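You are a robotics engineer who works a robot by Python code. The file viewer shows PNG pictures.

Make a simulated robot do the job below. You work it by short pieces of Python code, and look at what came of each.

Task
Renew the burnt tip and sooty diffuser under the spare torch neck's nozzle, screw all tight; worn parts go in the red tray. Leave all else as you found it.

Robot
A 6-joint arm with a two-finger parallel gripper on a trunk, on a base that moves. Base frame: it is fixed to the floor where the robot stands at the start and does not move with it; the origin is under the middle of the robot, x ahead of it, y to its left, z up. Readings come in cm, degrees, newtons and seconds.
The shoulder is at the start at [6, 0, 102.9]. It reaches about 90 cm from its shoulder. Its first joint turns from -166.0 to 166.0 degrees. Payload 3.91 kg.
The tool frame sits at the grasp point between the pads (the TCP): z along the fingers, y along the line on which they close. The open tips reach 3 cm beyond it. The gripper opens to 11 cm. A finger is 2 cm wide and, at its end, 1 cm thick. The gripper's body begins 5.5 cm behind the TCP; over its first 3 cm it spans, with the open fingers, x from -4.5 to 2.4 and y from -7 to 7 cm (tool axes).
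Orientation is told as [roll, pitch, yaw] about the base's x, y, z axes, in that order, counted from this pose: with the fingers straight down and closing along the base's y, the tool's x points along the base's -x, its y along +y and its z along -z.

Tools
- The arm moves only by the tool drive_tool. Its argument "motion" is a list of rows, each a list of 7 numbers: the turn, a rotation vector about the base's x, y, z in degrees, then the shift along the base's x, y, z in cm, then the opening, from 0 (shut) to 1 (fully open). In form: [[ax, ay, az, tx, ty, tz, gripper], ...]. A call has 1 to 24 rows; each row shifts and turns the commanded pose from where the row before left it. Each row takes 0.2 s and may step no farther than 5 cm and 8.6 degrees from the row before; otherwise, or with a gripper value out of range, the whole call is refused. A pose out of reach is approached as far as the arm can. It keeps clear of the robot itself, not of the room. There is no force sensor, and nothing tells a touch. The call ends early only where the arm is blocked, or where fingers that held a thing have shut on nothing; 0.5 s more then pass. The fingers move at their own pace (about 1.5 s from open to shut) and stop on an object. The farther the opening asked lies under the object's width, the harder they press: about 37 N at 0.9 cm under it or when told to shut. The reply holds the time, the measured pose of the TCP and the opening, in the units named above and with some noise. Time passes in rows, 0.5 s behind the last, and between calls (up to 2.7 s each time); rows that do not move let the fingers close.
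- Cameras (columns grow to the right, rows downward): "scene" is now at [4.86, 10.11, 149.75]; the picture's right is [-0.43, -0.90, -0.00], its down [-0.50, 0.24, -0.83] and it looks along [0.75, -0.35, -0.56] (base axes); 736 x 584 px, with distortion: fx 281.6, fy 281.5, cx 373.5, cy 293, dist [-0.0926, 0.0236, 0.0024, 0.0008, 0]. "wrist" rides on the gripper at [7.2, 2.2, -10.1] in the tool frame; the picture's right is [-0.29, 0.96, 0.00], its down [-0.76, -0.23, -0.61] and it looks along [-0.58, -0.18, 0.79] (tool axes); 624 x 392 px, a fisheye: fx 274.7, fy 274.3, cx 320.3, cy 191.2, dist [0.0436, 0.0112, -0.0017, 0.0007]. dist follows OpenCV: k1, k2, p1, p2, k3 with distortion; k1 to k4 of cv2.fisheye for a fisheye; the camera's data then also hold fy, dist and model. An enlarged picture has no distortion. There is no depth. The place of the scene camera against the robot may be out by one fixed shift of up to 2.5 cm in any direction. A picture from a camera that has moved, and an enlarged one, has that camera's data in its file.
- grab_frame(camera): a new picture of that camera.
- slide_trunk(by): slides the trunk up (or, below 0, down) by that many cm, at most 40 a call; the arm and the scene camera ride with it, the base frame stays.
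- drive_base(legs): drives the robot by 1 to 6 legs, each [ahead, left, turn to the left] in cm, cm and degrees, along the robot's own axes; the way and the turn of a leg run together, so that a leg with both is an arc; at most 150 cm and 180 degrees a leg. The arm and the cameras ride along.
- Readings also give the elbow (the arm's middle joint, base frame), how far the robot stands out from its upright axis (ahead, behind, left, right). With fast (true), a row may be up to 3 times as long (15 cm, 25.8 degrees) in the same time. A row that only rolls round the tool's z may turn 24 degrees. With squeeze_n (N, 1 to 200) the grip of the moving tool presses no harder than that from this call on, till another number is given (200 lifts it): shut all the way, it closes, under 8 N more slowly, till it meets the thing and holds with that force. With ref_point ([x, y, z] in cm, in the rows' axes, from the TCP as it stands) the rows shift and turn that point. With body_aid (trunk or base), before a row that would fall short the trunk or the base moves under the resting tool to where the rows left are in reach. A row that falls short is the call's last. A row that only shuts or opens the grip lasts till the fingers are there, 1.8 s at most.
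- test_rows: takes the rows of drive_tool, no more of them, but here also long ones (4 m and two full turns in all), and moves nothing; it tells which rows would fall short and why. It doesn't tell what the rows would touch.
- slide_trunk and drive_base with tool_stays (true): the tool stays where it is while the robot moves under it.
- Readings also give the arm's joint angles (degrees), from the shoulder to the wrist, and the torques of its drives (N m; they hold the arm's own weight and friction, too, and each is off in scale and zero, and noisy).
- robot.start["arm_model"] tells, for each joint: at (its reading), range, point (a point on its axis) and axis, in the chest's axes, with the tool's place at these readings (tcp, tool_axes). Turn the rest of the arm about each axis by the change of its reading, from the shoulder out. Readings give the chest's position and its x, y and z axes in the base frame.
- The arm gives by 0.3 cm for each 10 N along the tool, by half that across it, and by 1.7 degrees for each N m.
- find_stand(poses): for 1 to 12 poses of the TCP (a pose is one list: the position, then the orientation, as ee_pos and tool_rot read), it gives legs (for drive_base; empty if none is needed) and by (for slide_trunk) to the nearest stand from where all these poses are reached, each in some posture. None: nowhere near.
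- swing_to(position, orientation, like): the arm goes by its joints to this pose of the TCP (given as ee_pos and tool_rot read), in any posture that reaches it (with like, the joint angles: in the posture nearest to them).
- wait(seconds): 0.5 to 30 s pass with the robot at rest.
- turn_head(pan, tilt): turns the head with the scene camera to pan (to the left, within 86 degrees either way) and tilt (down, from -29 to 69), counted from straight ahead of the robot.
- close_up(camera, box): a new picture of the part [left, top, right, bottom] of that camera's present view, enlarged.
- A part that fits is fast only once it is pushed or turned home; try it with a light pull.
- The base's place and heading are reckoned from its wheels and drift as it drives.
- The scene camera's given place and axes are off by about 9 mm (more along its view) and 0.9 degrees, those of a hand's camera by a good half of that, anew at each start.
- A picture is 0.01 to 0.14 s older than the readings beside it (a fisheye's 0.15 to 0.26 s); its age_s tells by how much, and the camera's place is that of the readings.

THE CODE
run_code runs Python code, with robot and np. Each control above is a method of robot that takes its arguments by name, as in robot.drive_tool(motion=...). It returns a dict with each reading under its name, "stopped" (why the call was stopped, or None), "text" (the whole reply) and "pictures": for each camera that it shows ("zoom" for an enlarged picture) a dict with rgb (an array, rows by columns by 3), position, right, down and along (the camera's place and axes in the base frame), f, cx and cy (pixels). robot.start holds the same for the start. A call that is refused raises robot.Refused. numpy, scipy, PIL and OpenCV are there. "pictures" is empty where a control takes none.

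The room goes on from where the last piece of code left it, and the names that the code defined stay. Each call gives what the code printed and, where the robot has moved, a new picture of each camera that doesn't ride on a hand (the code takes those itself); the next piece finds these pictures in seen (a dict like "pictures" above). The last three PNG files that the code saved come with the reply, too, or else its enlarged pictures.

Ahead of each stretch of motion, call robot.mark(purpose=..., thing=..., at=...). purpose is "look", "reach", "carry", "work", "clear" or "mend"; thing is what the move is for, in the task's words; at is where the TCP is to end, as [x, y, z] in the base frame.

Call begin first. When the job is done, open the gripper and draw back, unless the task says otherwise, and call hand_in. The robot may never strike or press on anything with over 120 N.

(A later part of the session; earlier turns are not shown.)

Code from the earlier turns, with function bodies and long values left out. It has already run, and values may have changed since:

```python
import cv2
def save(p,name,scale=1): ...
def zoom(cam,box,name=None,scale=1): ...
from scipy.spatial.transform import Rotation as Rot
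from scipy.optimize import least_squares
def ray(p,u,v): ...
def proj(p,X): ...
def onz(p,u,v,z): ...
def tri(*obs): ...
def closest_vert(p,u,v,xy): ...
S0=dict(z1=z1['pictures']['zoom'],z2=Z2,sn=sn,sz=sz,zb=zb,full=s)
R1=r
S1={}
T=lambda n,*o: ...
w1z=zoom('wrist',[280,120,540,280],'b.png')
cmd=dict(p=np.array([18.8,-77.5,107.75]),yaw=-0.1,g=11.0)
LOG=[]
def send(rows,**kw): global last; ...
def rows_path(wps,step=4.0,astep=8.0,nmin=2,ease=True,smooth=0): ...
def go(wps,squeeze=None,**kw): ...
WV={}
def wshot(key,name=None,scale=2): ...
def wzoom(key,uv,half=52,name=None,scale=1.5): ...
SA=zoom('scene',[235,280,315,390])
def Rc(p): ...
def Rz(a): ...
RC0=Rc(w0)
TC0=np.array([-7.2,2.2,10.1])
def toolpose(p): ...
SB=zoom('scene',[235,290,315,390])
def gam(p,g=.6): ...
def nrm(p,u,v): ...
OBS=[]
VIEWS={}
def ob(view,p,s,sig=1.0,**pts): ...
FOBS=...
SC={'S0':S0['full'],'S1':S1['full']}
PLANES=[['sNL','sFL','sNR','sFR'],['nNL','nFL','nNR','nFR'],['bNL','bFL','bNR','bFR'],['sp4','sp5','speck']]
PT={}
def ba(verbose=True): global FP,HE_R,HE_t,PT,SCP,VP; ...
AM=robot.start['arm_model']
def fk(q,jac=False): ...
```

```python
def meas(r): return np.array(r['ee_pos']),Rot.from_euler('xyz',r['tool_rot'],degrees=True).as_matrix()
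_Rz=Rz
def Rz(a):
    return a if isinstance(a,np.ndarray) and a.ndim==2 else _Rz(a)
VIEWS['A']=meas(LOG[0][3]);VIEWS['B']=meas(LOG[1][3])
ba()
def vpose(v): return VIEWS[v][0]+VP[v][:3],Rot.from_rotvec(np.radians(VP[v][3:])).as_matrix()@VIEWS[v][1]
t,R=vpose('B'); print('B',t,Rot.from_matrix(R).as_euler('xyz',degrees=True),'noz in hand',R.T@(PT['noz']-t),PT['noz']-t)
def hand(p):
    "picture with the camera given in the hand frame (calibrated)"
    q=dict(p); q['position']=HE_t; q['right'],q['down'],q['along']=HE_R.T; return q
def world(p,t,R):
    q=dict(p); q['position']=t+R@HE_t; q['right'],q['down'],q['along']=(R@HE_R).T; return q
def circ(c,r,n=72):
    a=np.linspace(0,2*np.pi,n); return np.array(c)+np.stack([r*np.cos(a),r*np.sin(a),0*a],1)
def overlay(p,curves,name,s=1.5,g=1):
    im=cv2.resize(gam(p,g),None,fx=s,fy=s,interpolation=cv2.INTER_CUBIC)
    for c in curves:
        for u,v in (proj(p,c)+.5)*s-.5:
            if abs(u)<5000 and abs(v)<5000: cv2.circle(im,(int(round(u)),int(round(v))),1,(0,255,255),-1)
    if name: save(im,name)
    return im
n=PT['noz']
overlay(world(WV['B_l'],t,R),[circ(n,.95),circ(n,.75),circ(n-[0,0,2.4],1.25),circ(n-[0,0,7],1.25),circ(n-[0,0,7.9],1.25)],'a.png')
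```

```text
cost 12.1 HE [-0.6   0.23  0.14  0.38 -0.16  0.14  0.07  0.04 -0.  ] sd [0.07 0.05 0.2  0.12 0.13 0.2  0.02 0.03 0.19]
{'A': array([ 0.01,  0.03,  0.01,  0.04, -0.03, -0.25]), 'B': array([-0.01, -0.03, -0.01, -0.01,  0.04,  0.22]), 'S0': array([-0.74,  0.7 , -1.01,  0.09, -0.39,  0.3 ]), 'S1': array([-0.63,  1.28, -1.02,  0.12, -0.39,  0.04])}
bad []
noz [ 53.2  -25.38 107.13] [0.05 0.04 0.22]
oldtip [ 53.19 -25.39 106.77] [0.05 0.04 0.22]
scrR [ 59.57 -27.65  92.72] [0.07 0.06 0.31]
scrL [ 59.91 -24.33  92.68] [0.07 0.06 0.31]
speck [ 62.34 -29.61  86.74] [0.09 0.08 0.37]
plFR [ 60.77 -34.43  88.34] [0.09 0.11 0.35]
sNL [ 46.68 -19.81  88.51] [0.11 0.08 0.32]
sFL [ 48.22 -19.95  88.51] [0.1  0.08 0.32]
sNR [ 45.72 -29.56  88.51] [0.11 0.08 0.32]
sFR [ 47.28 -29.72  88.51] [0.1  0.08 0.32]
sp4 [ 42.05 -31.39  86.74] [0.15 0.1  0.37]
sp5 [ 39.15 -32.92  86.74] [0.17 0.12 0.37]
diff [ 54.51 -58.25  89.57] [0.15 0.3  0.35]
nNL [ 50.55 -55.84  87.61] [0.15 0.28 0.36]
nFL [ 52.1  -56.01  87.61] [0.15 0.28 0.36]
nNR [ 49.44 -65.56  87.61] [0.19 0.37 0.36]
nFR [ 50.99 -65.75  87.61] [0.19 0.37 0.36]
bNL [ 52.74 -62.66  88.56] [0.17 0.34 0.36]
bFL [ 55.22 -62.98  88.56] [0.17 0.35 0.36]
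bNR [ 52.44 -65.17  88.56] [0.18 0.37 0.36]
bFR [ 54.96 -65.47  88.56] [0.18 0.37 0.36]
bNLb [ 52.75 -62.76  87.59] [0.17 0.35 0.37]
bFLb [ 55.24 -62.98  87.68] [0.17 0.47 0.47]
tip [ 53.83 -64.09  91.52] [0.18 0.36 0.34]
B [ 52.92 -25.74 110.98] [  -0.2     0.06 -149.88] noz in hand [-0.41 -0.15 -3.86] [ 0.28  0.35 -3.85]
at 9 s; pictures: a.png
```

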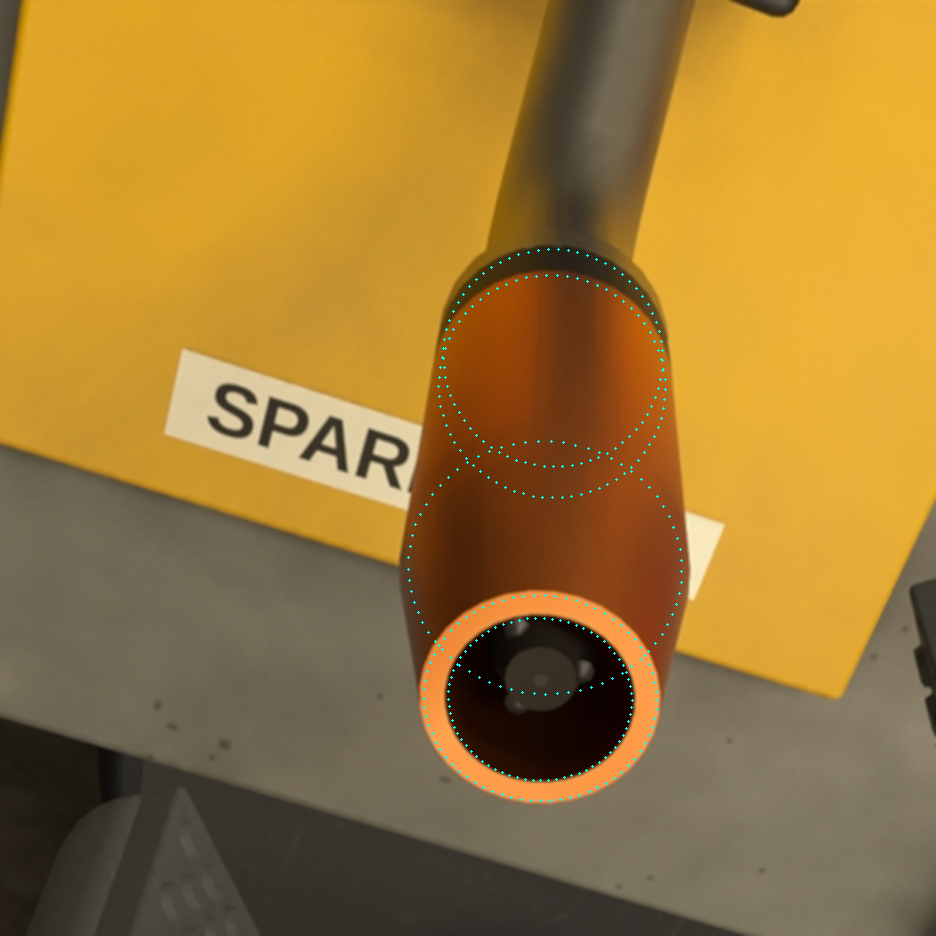

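```python
robot.mark(purpose='reach',thing='nozzle',at=[53.2,-25.4,104.4])
r=go([(53.18,-25.42,108,-150,4.6),(53.18,-25.42,104.4,-150,3.8)],step=2.5)
p=wshot('C')
wzoom('C_n',(320,215),half=75,name='a.png'); wzoom('C_l',(320,125),half=75,name='b.png'); wzoom('C_b',(345,52),half=52,name='c.png')
SCc=zoom('scene',[240,335,310,400])
```

```text
t 10.9 cmd [ 53.18 -25.42 104.4 ] -150.0 | ee [53.07, -25.39, 104.17] [0.3, 0.1, -150.1] w 3.71 j7 166.2 tq [-1.79, -14.86, 0.45, -7.97, -0.11, 0.07, 0.09]
at 11 s; pictures: scene, a.png, b.png, c.png
```

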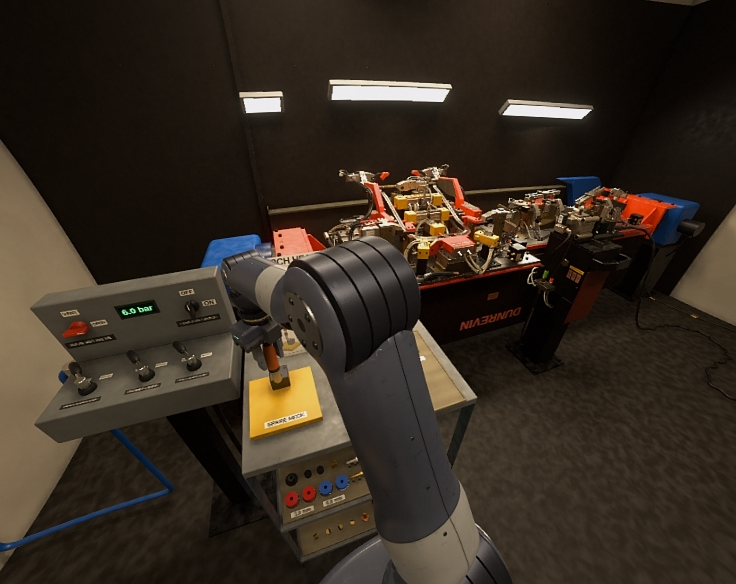

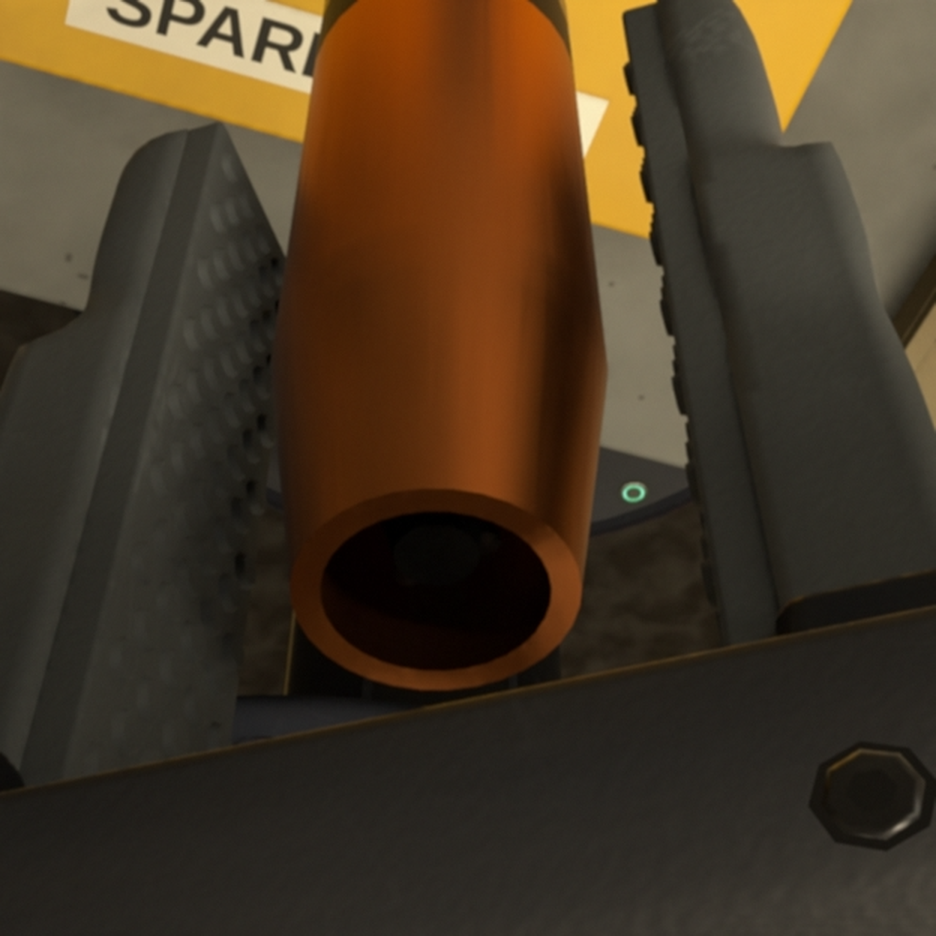

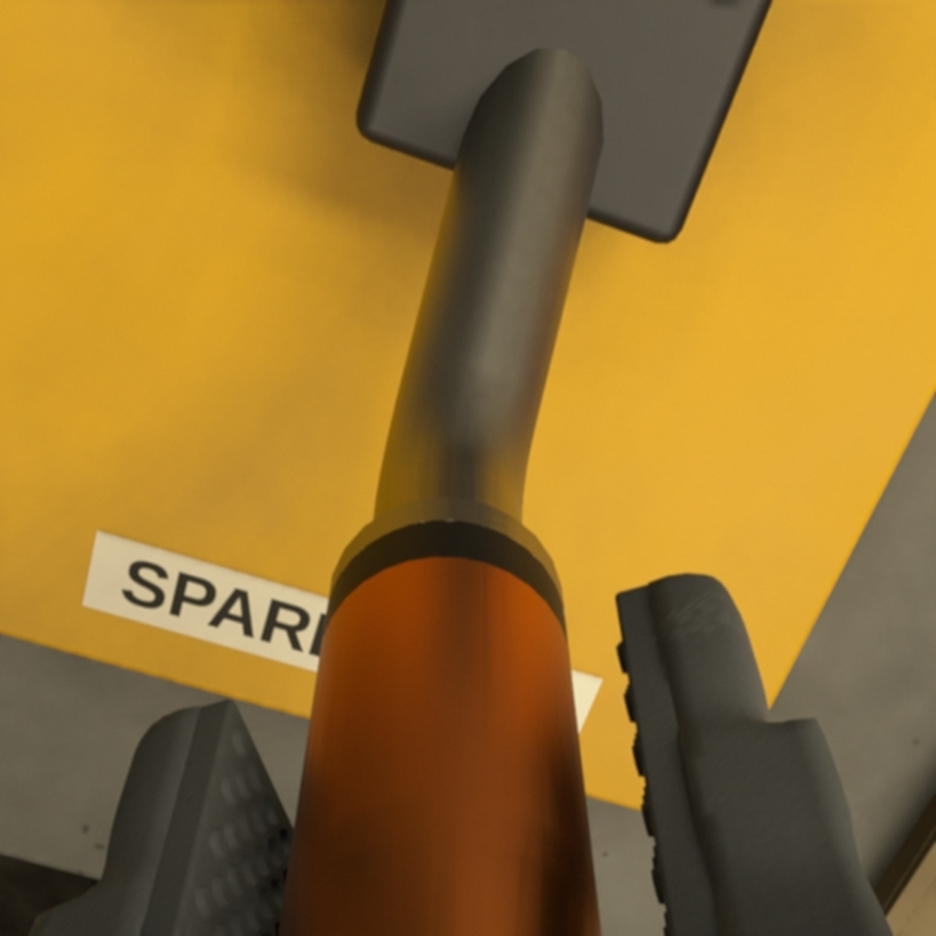

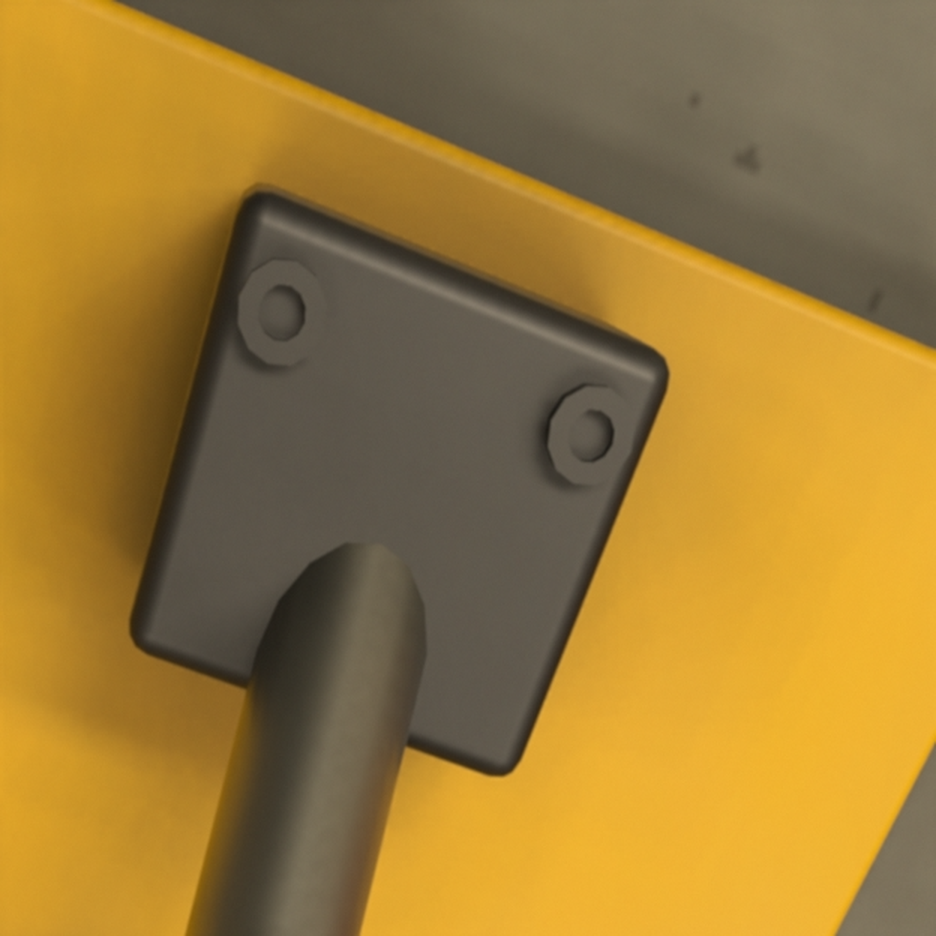

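```python
from scipy.ndimage import map_coordinates, gaussian_filter1d
def edge_pts(p,c,r,dr=.08,arc=(0,360),n=60,sign=0):
    a=np.radians(np.linspace(*arc,n,endpoint=False)); rr=np.linspace(r-dr,r+dr,41); out=[]
    im=p['rgb'].astype(float)
    for t in a:
        X=np.array(c)+np.outer(rr,[np.cos(t),np.sin(t),0]); uv=proj(p,X)
        if uv.min()<1 or uv[:,0].max()>im.shape[1]-2 or uv[:,1].max()>im.shape[0]-2: continue
        pr=np.stack([map_coordinates(im[...,k],[uv[:,1],uv[:,0]],order=1) for k in range(3)],1)
        d=gaussian_filter1d(pr,1.5,axis=0,order=1)
        g=np.linalg.norm(d,axis=1) if sign==0 else sign*d.sum(1)
        i=np.argmax(g)
        if 0<i<40: out.append(X[i])
    return np.array(out)
def fit_circle(p,c,r,dr=.09,it=3,fixr=False,**kw):
    c=np.array(c,float)
    for _ in range(it):
        E=edge_pts(p,c,r,dr,**kw)
        s=least_squares(lambda x:np.linalg.norm(E[:,:2]-x[:2],axis=1)-(r if fixr else x[2]),[c[0],c[1],r],loss='cauchy',f_scale=.008)
        c[:2]=s.x[:2]; r=r if fixr else s.x[2]
    return c,r,float(np.median(np.abs(s.fun)))
np.set_printoptions(precision=3,suppress=True)
def addview(v,r=None): VIEWS[v]=meas(r or last)
def ob(view,p,s,sig=1.0,**pts):
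    global OBS
    for n,(u,v) in pts.items():
        OBS=[o for o in OBS if not(o[0]==view and o[1]==n)]
        OBS.append((view,n,nrm(p,(u+.5)/s-.5,(v+.5)/s-.5),sig/1400))
addview('C')
ob('C',WV['C_l'],1.5,sFL=(97,530),sNL=(82,605),sFR=(602,678),sp4=(604,854),sp2=(916,742)) if False else None
ob('C',WV['C_l'],1.5,sFL=(97,530),sNL=(82,605),sFR=(602,678),sp4=(604,854))
ob('C',WV['C_b'],1.5,scrL=(282,313),scrR=(591,436),speck=(748,158))
ob('C',WV['C_n'],1.5,sp5=(641,398))
for v,key,uv,z in [('A','A_n',(313,612),-8.9),('B','B_n',(356,467),-3.86),('C','C_n',(437,592),2.9)]:
    h=hand(WV[key]); c=onz(h,uv[0]/1.5,uv[1]/1.5,z)
    c,rr,e=fit_circle(h,c,.775,sign=1); print(v,c,rr,e,proj(h,c)*1.5)
    ob(v,WV[key],1,sig=.5,noz=proj(h,c)[0])
FOBS+=[(nrm(WV['C_l'],232/1.5,697/1.5),-1,-1,3.71),(nrm(WV['C_l'],616/1.5,594/1.5),-1,1,3.71)]
ba()
t,R=vpose('C'); print('C',t,Rot.from_matrix(R).as_euler('xyz',degrees=True),'noz in hand',R.T@(PT['noz']-t),PT['noz']-t)
```

```text
A [-3.721  1.289 -8.9  ] 0.7740824091411797 9.183317707489591e-05 [[311.518 613.372]]
B [-0.416 -0.152 -3.86 ] 0.7737539000795833 0.00018150126060539895 [[355.009 466.345]]
C [-0.259 -0.009  2.9  ] 0.7592115756496872 0.0006924490081448575 [[435.096 593.835]]
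cost 23.8 HE [-0.687  0.323  0.212  0.112 -0.192  0.113  0.09   0.068 -0.03 ] sd [0.057 0.047 0.197 0.129 0.125 0.188 0.016 0.021 0.186]
{'A': array([-0.016,  0.033,  0.006,  0.075, -0.018, -0.134]), 'B': array([-0.032,  0.006, -0.064, -0.24 ,  0.1  ,  0.336]), 'C': array([ 0.057, -0.043,  0.054,  0.192, -0.028, -0.107]), 'S0': array([-1.481,  1.216, -0.434,  0.065, -0.203,  0.376]), 'S1': array([-1.317,  1.236, -0.427,  0.082, -0.216,  0.107])}
bad []
oldtip [ 53.135 -25.368 106.596] [0.043 0.035 0.206]
scrR [ 59.544 -27.665  92.29 ] [0.059 0.053 0.255]
scrL [ 59.868 -24.294  92.274] [0.059 0.051 0.258]
speck [ 62.325 -29.643  86.257] [0.077 0.066 0.292]
plFR [ 60.75  -34.548  87.844] [0.086 0.088 0.29 ]
sNL [ 46.418 -19.724  88.064] [0.088 0.064 0.258]
sFL [ 47.998 -19.872  88.063] [0.081 0.062 0.258]
sNR [ 45.467 -29.63   88.064] [0.089 0.067 0.258]
sFR [ 47.06  -29.777  88.062] [0.082 0.063 0.258]
sp4 [ 41.729 -31.489  86.257] [0.121 0.081 0.292]
sp5 [ 38.768 -33.068  86.258] [0.138 0.093 0.292]
diff [ 54.443 -58.746  89.113] [0.145 0.223 0.298]
nNL [ 50.407 -56.296  87.142] [0.142 0.206 0.304]
nFL [ 51.984 -56.464  87.141] [0.141 0.206 0.304]
nNR [ 49.292 -66.18   87.143] [0.178 0.268 0.305]
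nFR [ 50.871 -66.363  87.142] [0.176 0.268 0.305]
bNL [ 52.646 -63.23   88.101] [0.163 0.252 0.306]
bFL [ 55.167 -63.54   88.1  ] [0.163 0.253 0.306]
bNR [ 52.347 -65.774  88.1  ] [0.172 0.268 0.306]
bFR [ 54.904 -66.072  88.1  ] [0.172 0.272 0.306]
bNLb [ 52.655 -63.325  87.118] [0.164 0.256 0.314]
bFLb [ 55.179 -63.559  87.181] [0.165 0.414 0.426]
tip [ 53.764 -64.679  91.098] [0.166 0.263 0.295]
noz [ 53.126 -25.365 106.93 ] [0.041 0.034 0.202]
C [ 53.127 -25.433 104.224] [   0.147    0.22  -150.208] noz in hand [-0.044 -0.052  2.706] [-0.     0.068  2.706]
at 11 s; pictures: none, as the robot has not moved
```

```python
def twist_rows(da,dz=0,g=0,dxy=(0,0),amax=22,ramp=(8,15),end=(12,)):
    a=abs(da); pre=[];post=[]
    for x in ramp:
        if sum(pre)+x<a*.5: pre.append(x)
    for x in end:
        if sum(pre)+sum(post)+x<a*.8: post.append(x)
    m=a-sum(pre)-sum(post); n=int(np.ceil(m/amax))
    st=pre+[m/n]*n+post
    return [[0,0,np.sign(da)*s,dxy[0]*s/a,dxy[1]*s/a,dz*s/a,g/11] for s in st]
def grip_row(g): return [[0,0,0,0,0,0,g/11]]
robot.mark(purpose='work',thing='nozzle',at=[53.2,-25.4,104.6])
r=send(grip_row(0))
wzoom('D_n',(320,215),half=75); SD=zoom('scene',[245,340,305,395])
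r=send(twist_rows(120,.06,ramp=(5,10,15),amax=20))
wzoom('E_n',(320,215),half=75); wzoom('E_l',(320,125),half=75,name='b.png'); wshot('E'); addview('E')
SE=zoom('scene',[245,340,305,395])
save(np.hstack([WV['D_n']['rgb'],WV['E_n']['rgb']]),'a.png'); save(np.hstack([SD['rgb'],SE['rgb']]),'c.png')
```

```text
t 11.5 cmd [ 53.18 -25.42 104.4 ] -150.0 | ee [53.08, -25.35, 104.21] [0.1, 0.0, -150.1] w 2.65 j7 166.1 tq [-0.28, -14.39, 0.6, -8.49, -0.43, -0.02, 0.0]  
t 13.5 cmd [ 53.18 -25.42 104.46] -30.0 | ee [52.94, -25.55, 104.3] [0.0, 0.0, -30.0] w 2.59 j7 46.1 tq [0.14, -15.16, 0.68, -8.86, -0.52, -0.98, 0.02]
at 14 s; pictures: scene, b.png, a.png, c.png
```

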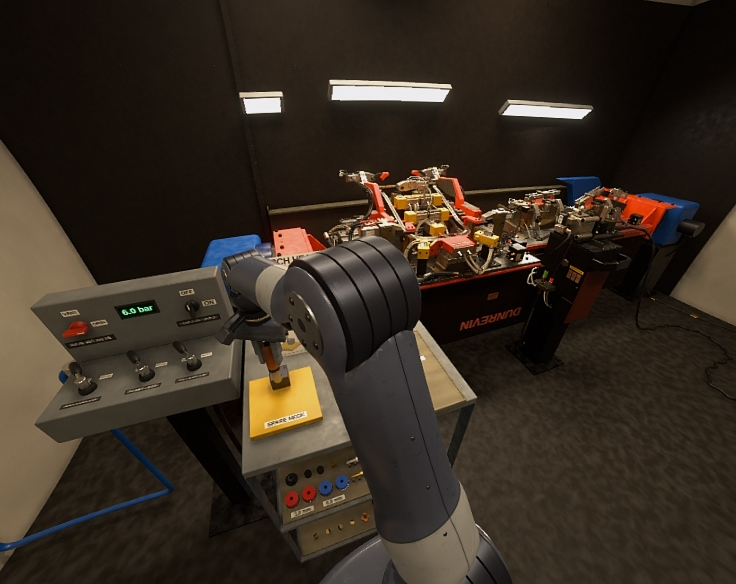

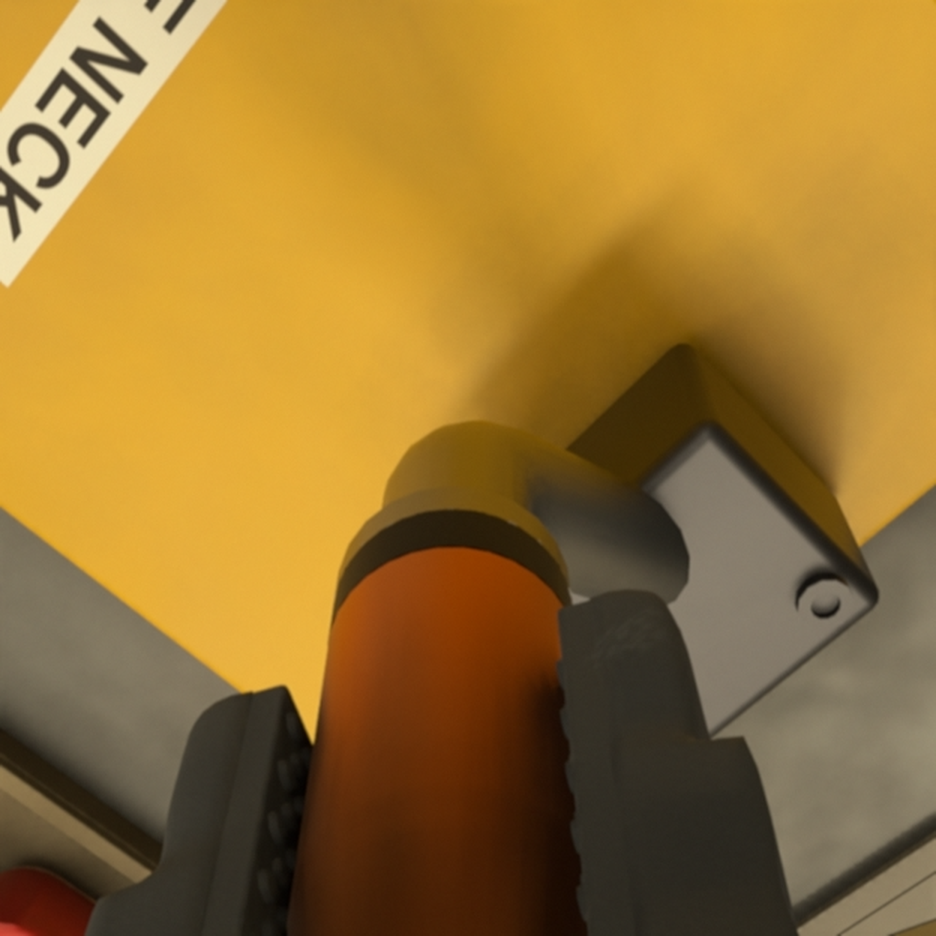

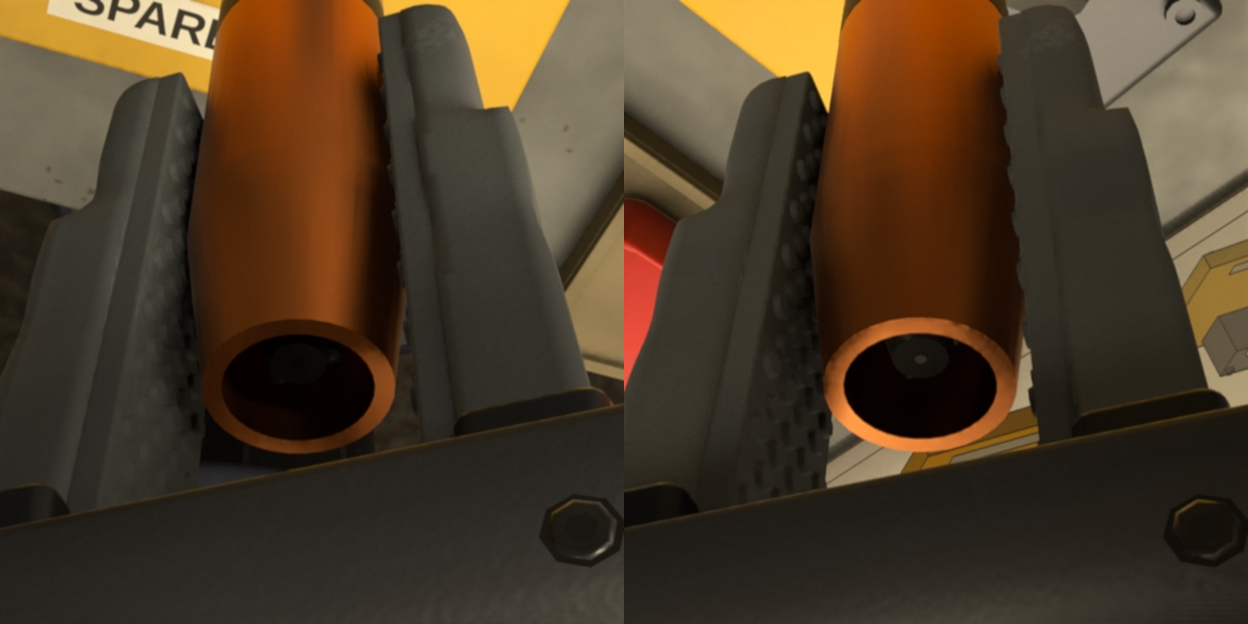

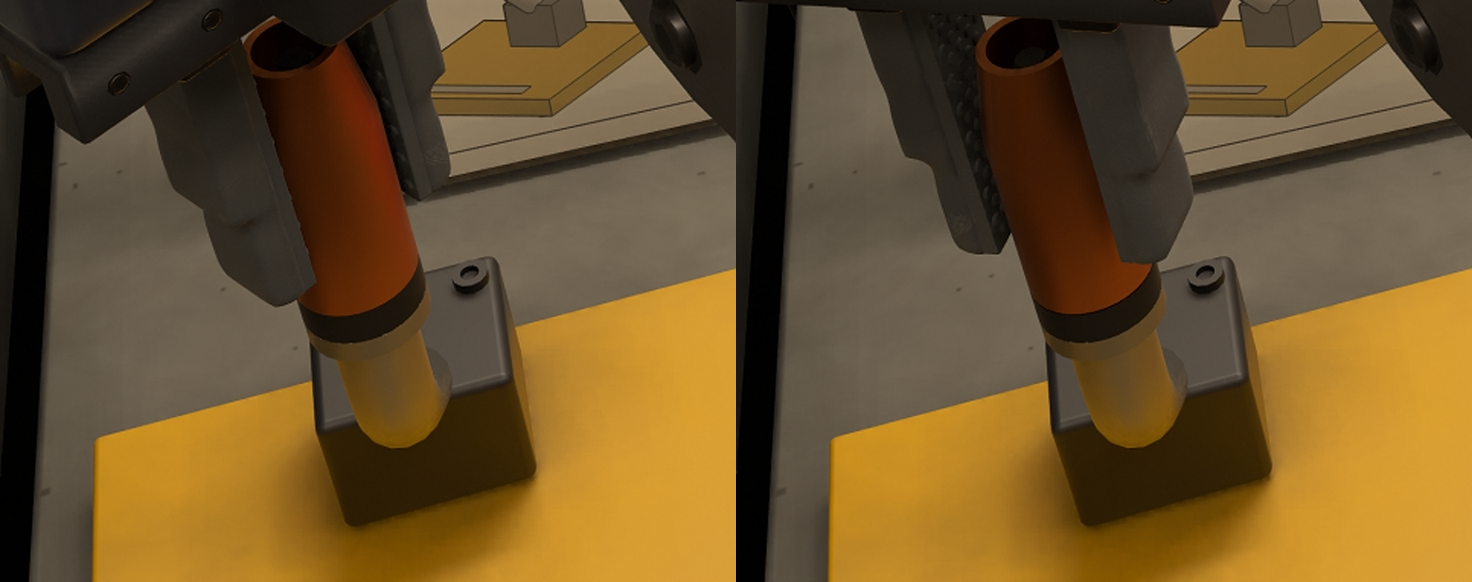

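```python
def scn(p):
    q=dict(p); q['position']=p['position']+VP['S1'][:3]; q['right'],q['down'],q['along']=(Rot.from_rotvec(np.radians(VP['S1'][3:])).as_matrix()@Rc(p)).T; return q
def crop(p,box,s=4,g=.6):
    im=gam(p,g)[box[1]:box[3],box[0]:box[2]]; return cv2.resize(im,None,fx=s,fy=s,interpolation=cv2.INTER_CUBIC)
save(np.hstack([crop(SD,(280,240,440,380)),crop(SE,(280,240,440,380))]),'a.png')
t,R=meas(last); W=world(WV['E'],t,R)
print({n:proj(W,PT[n])[0].round() for n in PT})
wzoom('E_s',(262,52),name='b.png'); wzoom('E_t',(125,200),half=45,name='c.png')
for key in ('D_n','E_n'):
    print(fit_circle(hand(WV[key]),[-.05,0,2.75],.775,sign=1))
```

```text
{'oldtip': array([323., 232.]), 'scrR': array([353., 168.]), 'scrL': array([381., 148.]), 'speck': array([351., 165.]), 'plFR': array([314., 189.]), 'sNL': array([309.,   3.]), 'sFL': array([321.,  16.]), 'sNR': array([234.,  76.]), 'sFR': array([245.,  87.]), 'sp4': array([201.,  64.]), 'sp5': array([173.,  60.]), 'diff': array([185., 260.]), 'nNL': array([173., 231.]), 'nFL': array([181., 237.]), 'nNR': array([150., 254.]), 'nFR': array([157., 259.]), 'bNL': array([169., 261.]), 'bFL': array([181., 268.]), 'bNR': array([163., 266.]), 'bFR': array([175., 273.]), 'bNLb': array([171., 257.]), 'bFLb': array([182., 264.]), 'tip': array([166., 281.]), 'noz': array([322., 237.])}
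(array([-0.16 ,  0.066,  2.75 ]), np.float64(0.7777637570805895), 0.0005458342648066994)
(array([-0.176,  0.047,  2.75 ]), np.float64(0.7786604955784233), 0.004792438113909447)
at 14 s; pictures: a.png, b.png, c.png
```

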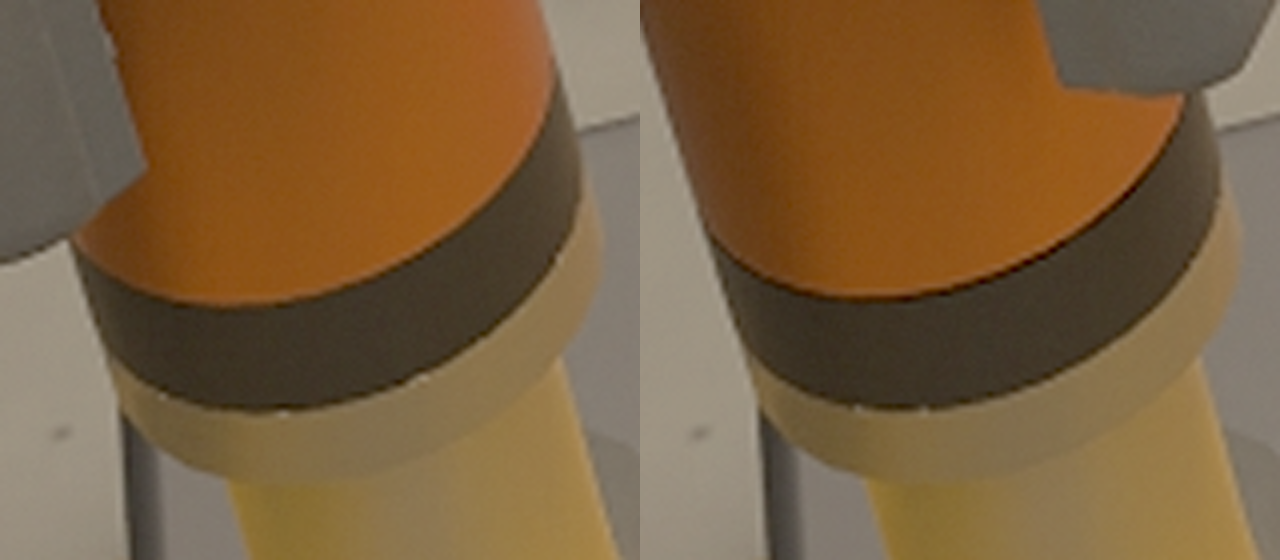

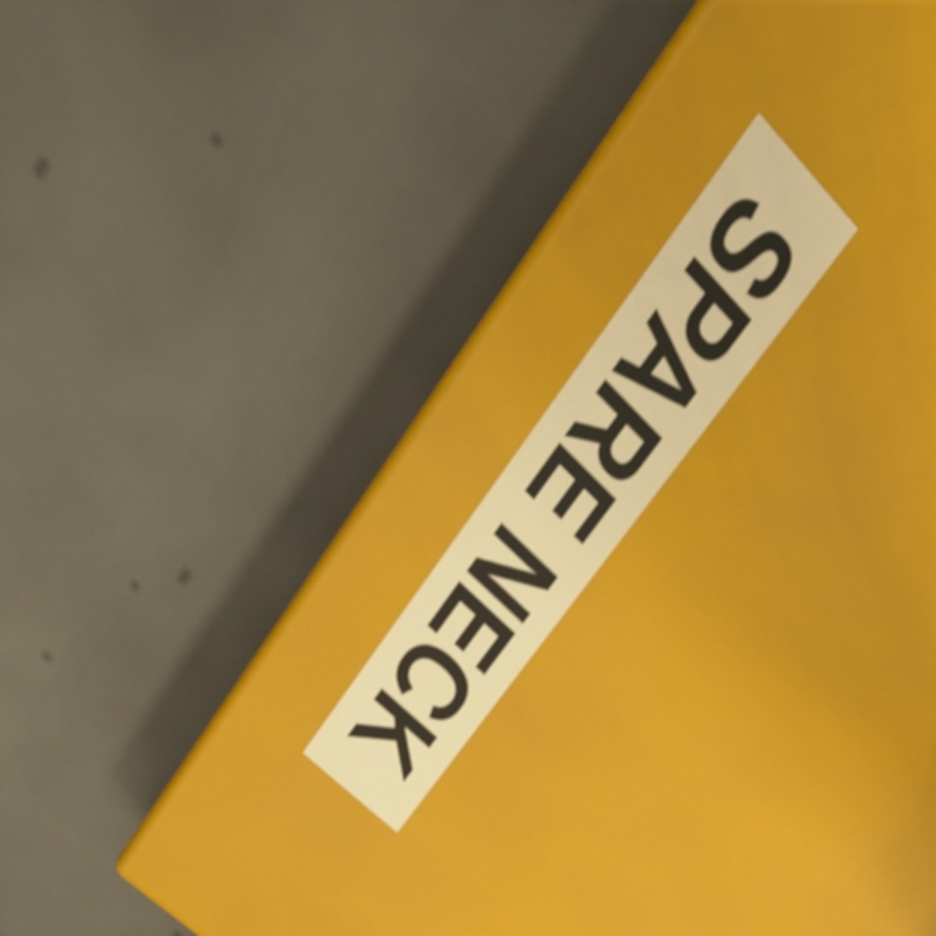

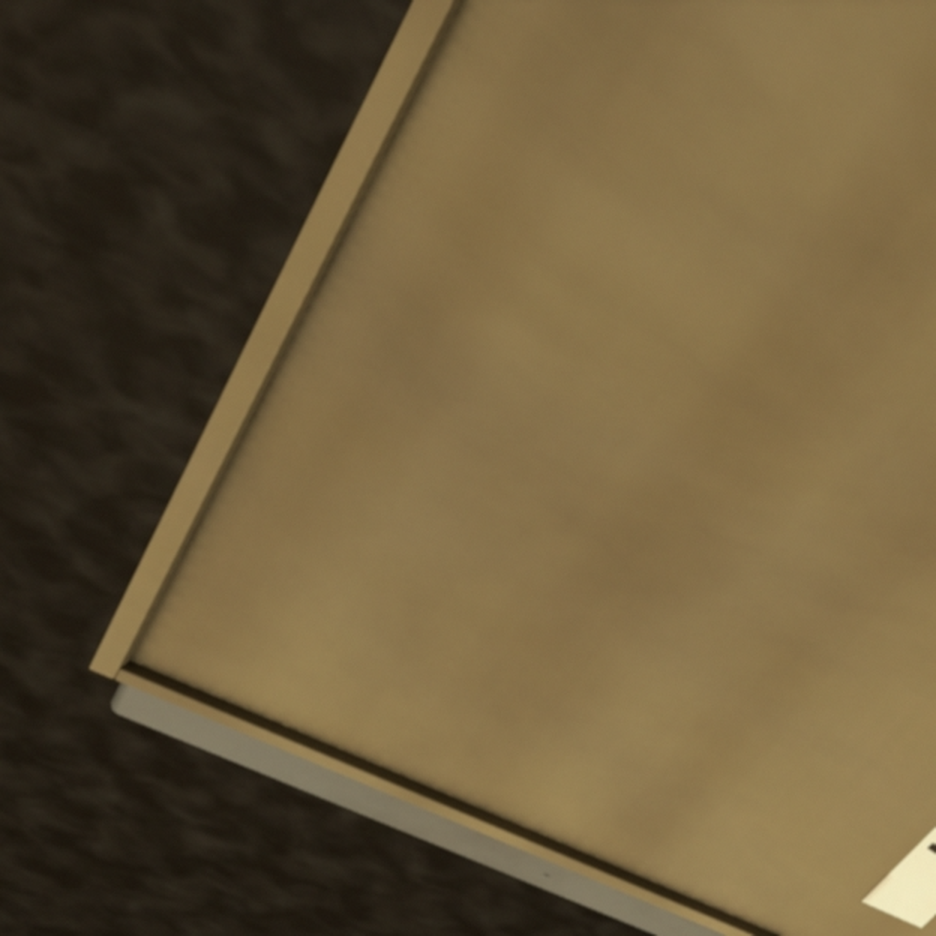

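```python
wzoom('E_t',(165,250),half=45,name='a.png')
ob('E',WV['E_s'],1.5,sNL=(758.5,113),sFL=(858,229),sNR=(302.5,752),sFR=(397.5,833))
ob('E',WV['E_l'],1.5,sig=1.5,scrL=(825,600))
ba()
t,R=vpose('E'); print('E',t,Rot.from_matrix(R).as_euler('xyz',degrees=True),'noz in hand',R.T@(PT['noz']-t))
for key in ('D_n','E_n'):
    print(fit_circle(hand(WV[key]),[-.1,0,2.75],.775,sign=1))
```

```text
cost 70.6 HE [-0.677  0.312  0.144  0.12  -0.302  0.139  0.085  0.054 -0.026] sd [0.055 0.045 0.194 0.114 0.116 0.187 0.016 0.02  0.185]
{'A': array([-0.062,  0.045,  0.015,  0.08 ,  0.097,  0.059]), 'B': array([-0.037, -0.022, -0.076, -0.276,  0.093,  0.532]), 'C': array([ 0.048, -0.08 ,  0.02 ,  0.147, -0.022,  0.083]), 'E': array([ 0.05 ,  0.043,  0.022,  0.075, -0.075, -4.343]), 'S0': array([-1.831,  1.216, -0.28 , -0.028, -0.046,  0.609]), 'S1': array([-1.501,  1.082, -0.251, -0.03 , -0.079,  0.309])}
bad []
oldtip [ 53.056 -25.42  106.464] [0.039 0.034 0.199]
scrR [ 59.483 -27.732  92.064] [0.047 0.049 0.226]
scrL [ 59.794 -24.342  91.988] [0.047 0.048 0.219]
speck [ 62.272 -29.707  86.068] [0.065 0.063 0.26 ]
plFR [ 60.715 -34.653  87.6  ] [0.077 0.08  0.254]
sNL [ 46.25  -19.811  87.843] [0.058 0.055 0.229]
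sFL [ 47.843 -19.954  87.841] [0.053 0.052 0.228]
sNR [ 45.339 -29.763  87.843] [0.059 0.058 0.229]
sFR [ 46.941 -29.911  87.842] [0.055 0.055 0.229]
sp4 [ 41.595 -31.648  86.068] [0.091 0.073 0.259]
sp5 [ 38.622 -33.247  86.069] [0.106 0.085 0.26 ]
diff [ 54.472 -58.99   88.939] [0.141 0.192 0.262]
nNL [ 50.403 -56.543  86.967] [0.133 0.176 0.266]
nFL [ 51.987 -56.704  86.966] [0.134 0.176 0.266]
nNR [ 49.321 -66.495  86.969] [0.171 0.229 0.266]
nFR [ 50.909 -66.672  86.968] [0.171 0.23  0.266]
bNL [ 52.681 -63.506  87.932] [0.158 0.216 0.268]
bFL [ 55.215 -63.805  87.931] [0.16  0.218 0.268]
bNR [ 52.391 -66.067  87.931] [0.168 0.23  0.268]
bFR [ 54.962 -66.355  87.931] [0.17  0.235 0.268]
bNLb [ 52.689 -63.604  86.943] [0.159 0.221 0.276]
bFLb [ 55.227 -63.828  87.005] [0.162 0.395 0.399]
tip [ 53.815 -64.95   90.948] [0.164 0.227 0.261]
noz [ 53.048 -25.416 106.8  ] [0.036 0.033 0.195]
E [ 52.99  -25.507 104.322] [  0.103  -0.024 -34.343] noz in hand [-0.003  0.113  2.478]
(array([-0.19 ,  0.076,  2.75 ]), np.float64(0.7729498678648158), 0.000609986849110733)
(array([-0.216,  0.065,  2.75 ]), np.float64(0.7687753446170563), 0.0009338812351943893)
at 14 s; pictures: a.png
```

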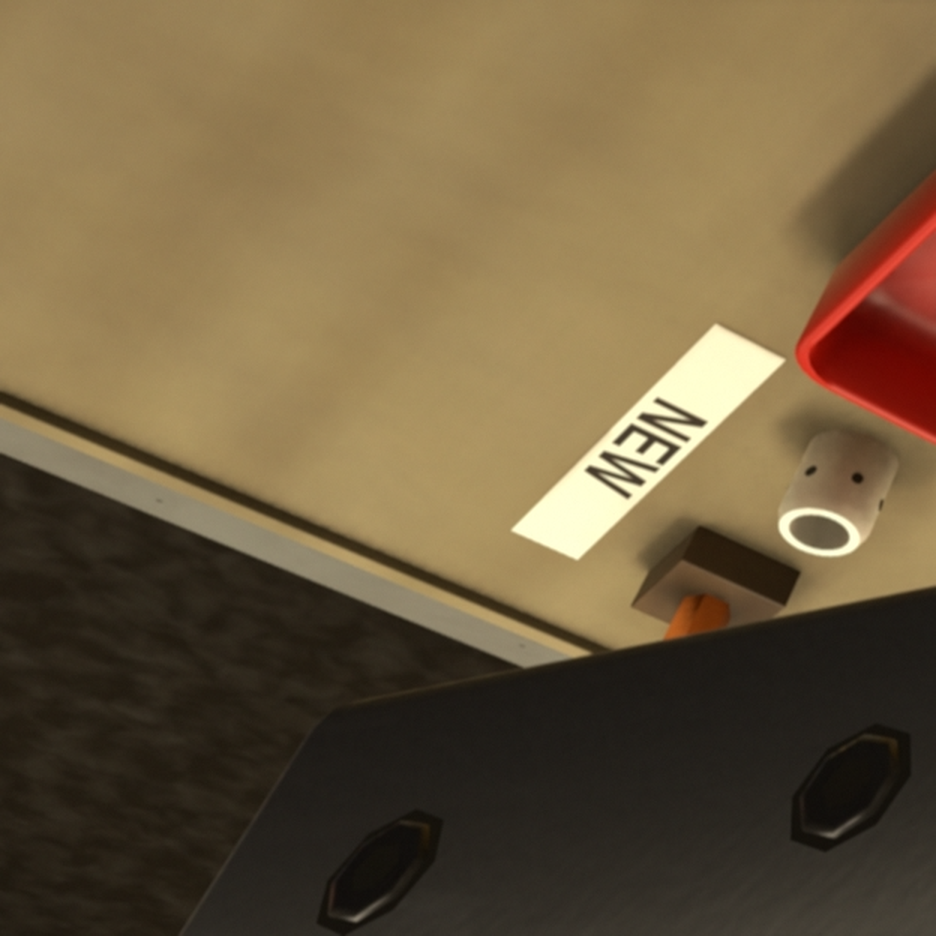

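```python
print({k:WV[k]['age_s'] for k in WV})
def rest(s=.5):
    global last
    r=robot.wait(seconds=s); last=r
    LOG.append((cmd['p'].copy(),cmd['yaw'],cmd['g'],{k:v for k,v in r.items() if k!='pictures'}))
    print('t',r['t'],'| ee',r['ee_pos'],r['tool_rot'],'w',r['grip_width'],'q',r['joint angles'],'tq',r['joint torques'])
    return r
rest()
wzoom('E2_s',(262,52),name='a.png'); wzoom('E2_t',(165,250),half=45,name='b.png'); wzoom('E2_l',(320,125),half=75,name='c.png'); wzoom('E2_n',(320,215),half=75);
```

```text
{'A': 0.224, 'A_n': 0.224, 'A_t': 0.224, 'A_l': 0.224, 'A_fl': 0.224, 'A_fr': 0.224, 'B': 0.232, 'B_n': 0.232, 'B_l': 0.232, 'B_b': 0.232, 'B_t': 0.232, 'B_f': 0.232, 'B_fl': 0.232, 'B_fr': 0.232, 'C': 0.243, 'C_n': 0.243, 'C_l': 0.243, 'C_b': 0.243, 'D_n': 0.241, 'E_n': 0.234, 'E_l': 0.234, 'E': 0.234, 'E_s': 0.234, 'E_t': 0.234}
t 14.0 | ee [52.94, -25.56, 104.3] [0.1, -0.1, -29.9] w 2.59 q [-16.3, 32.1, 0.0, 70.8, 0.0, 77.1, 45.9] tq [-0.11, -14.77, 0.35, -9.63, -0.58, -0.47, -0.03]
at 14 s; pictures: scene, a.png, b.png, c.png
```

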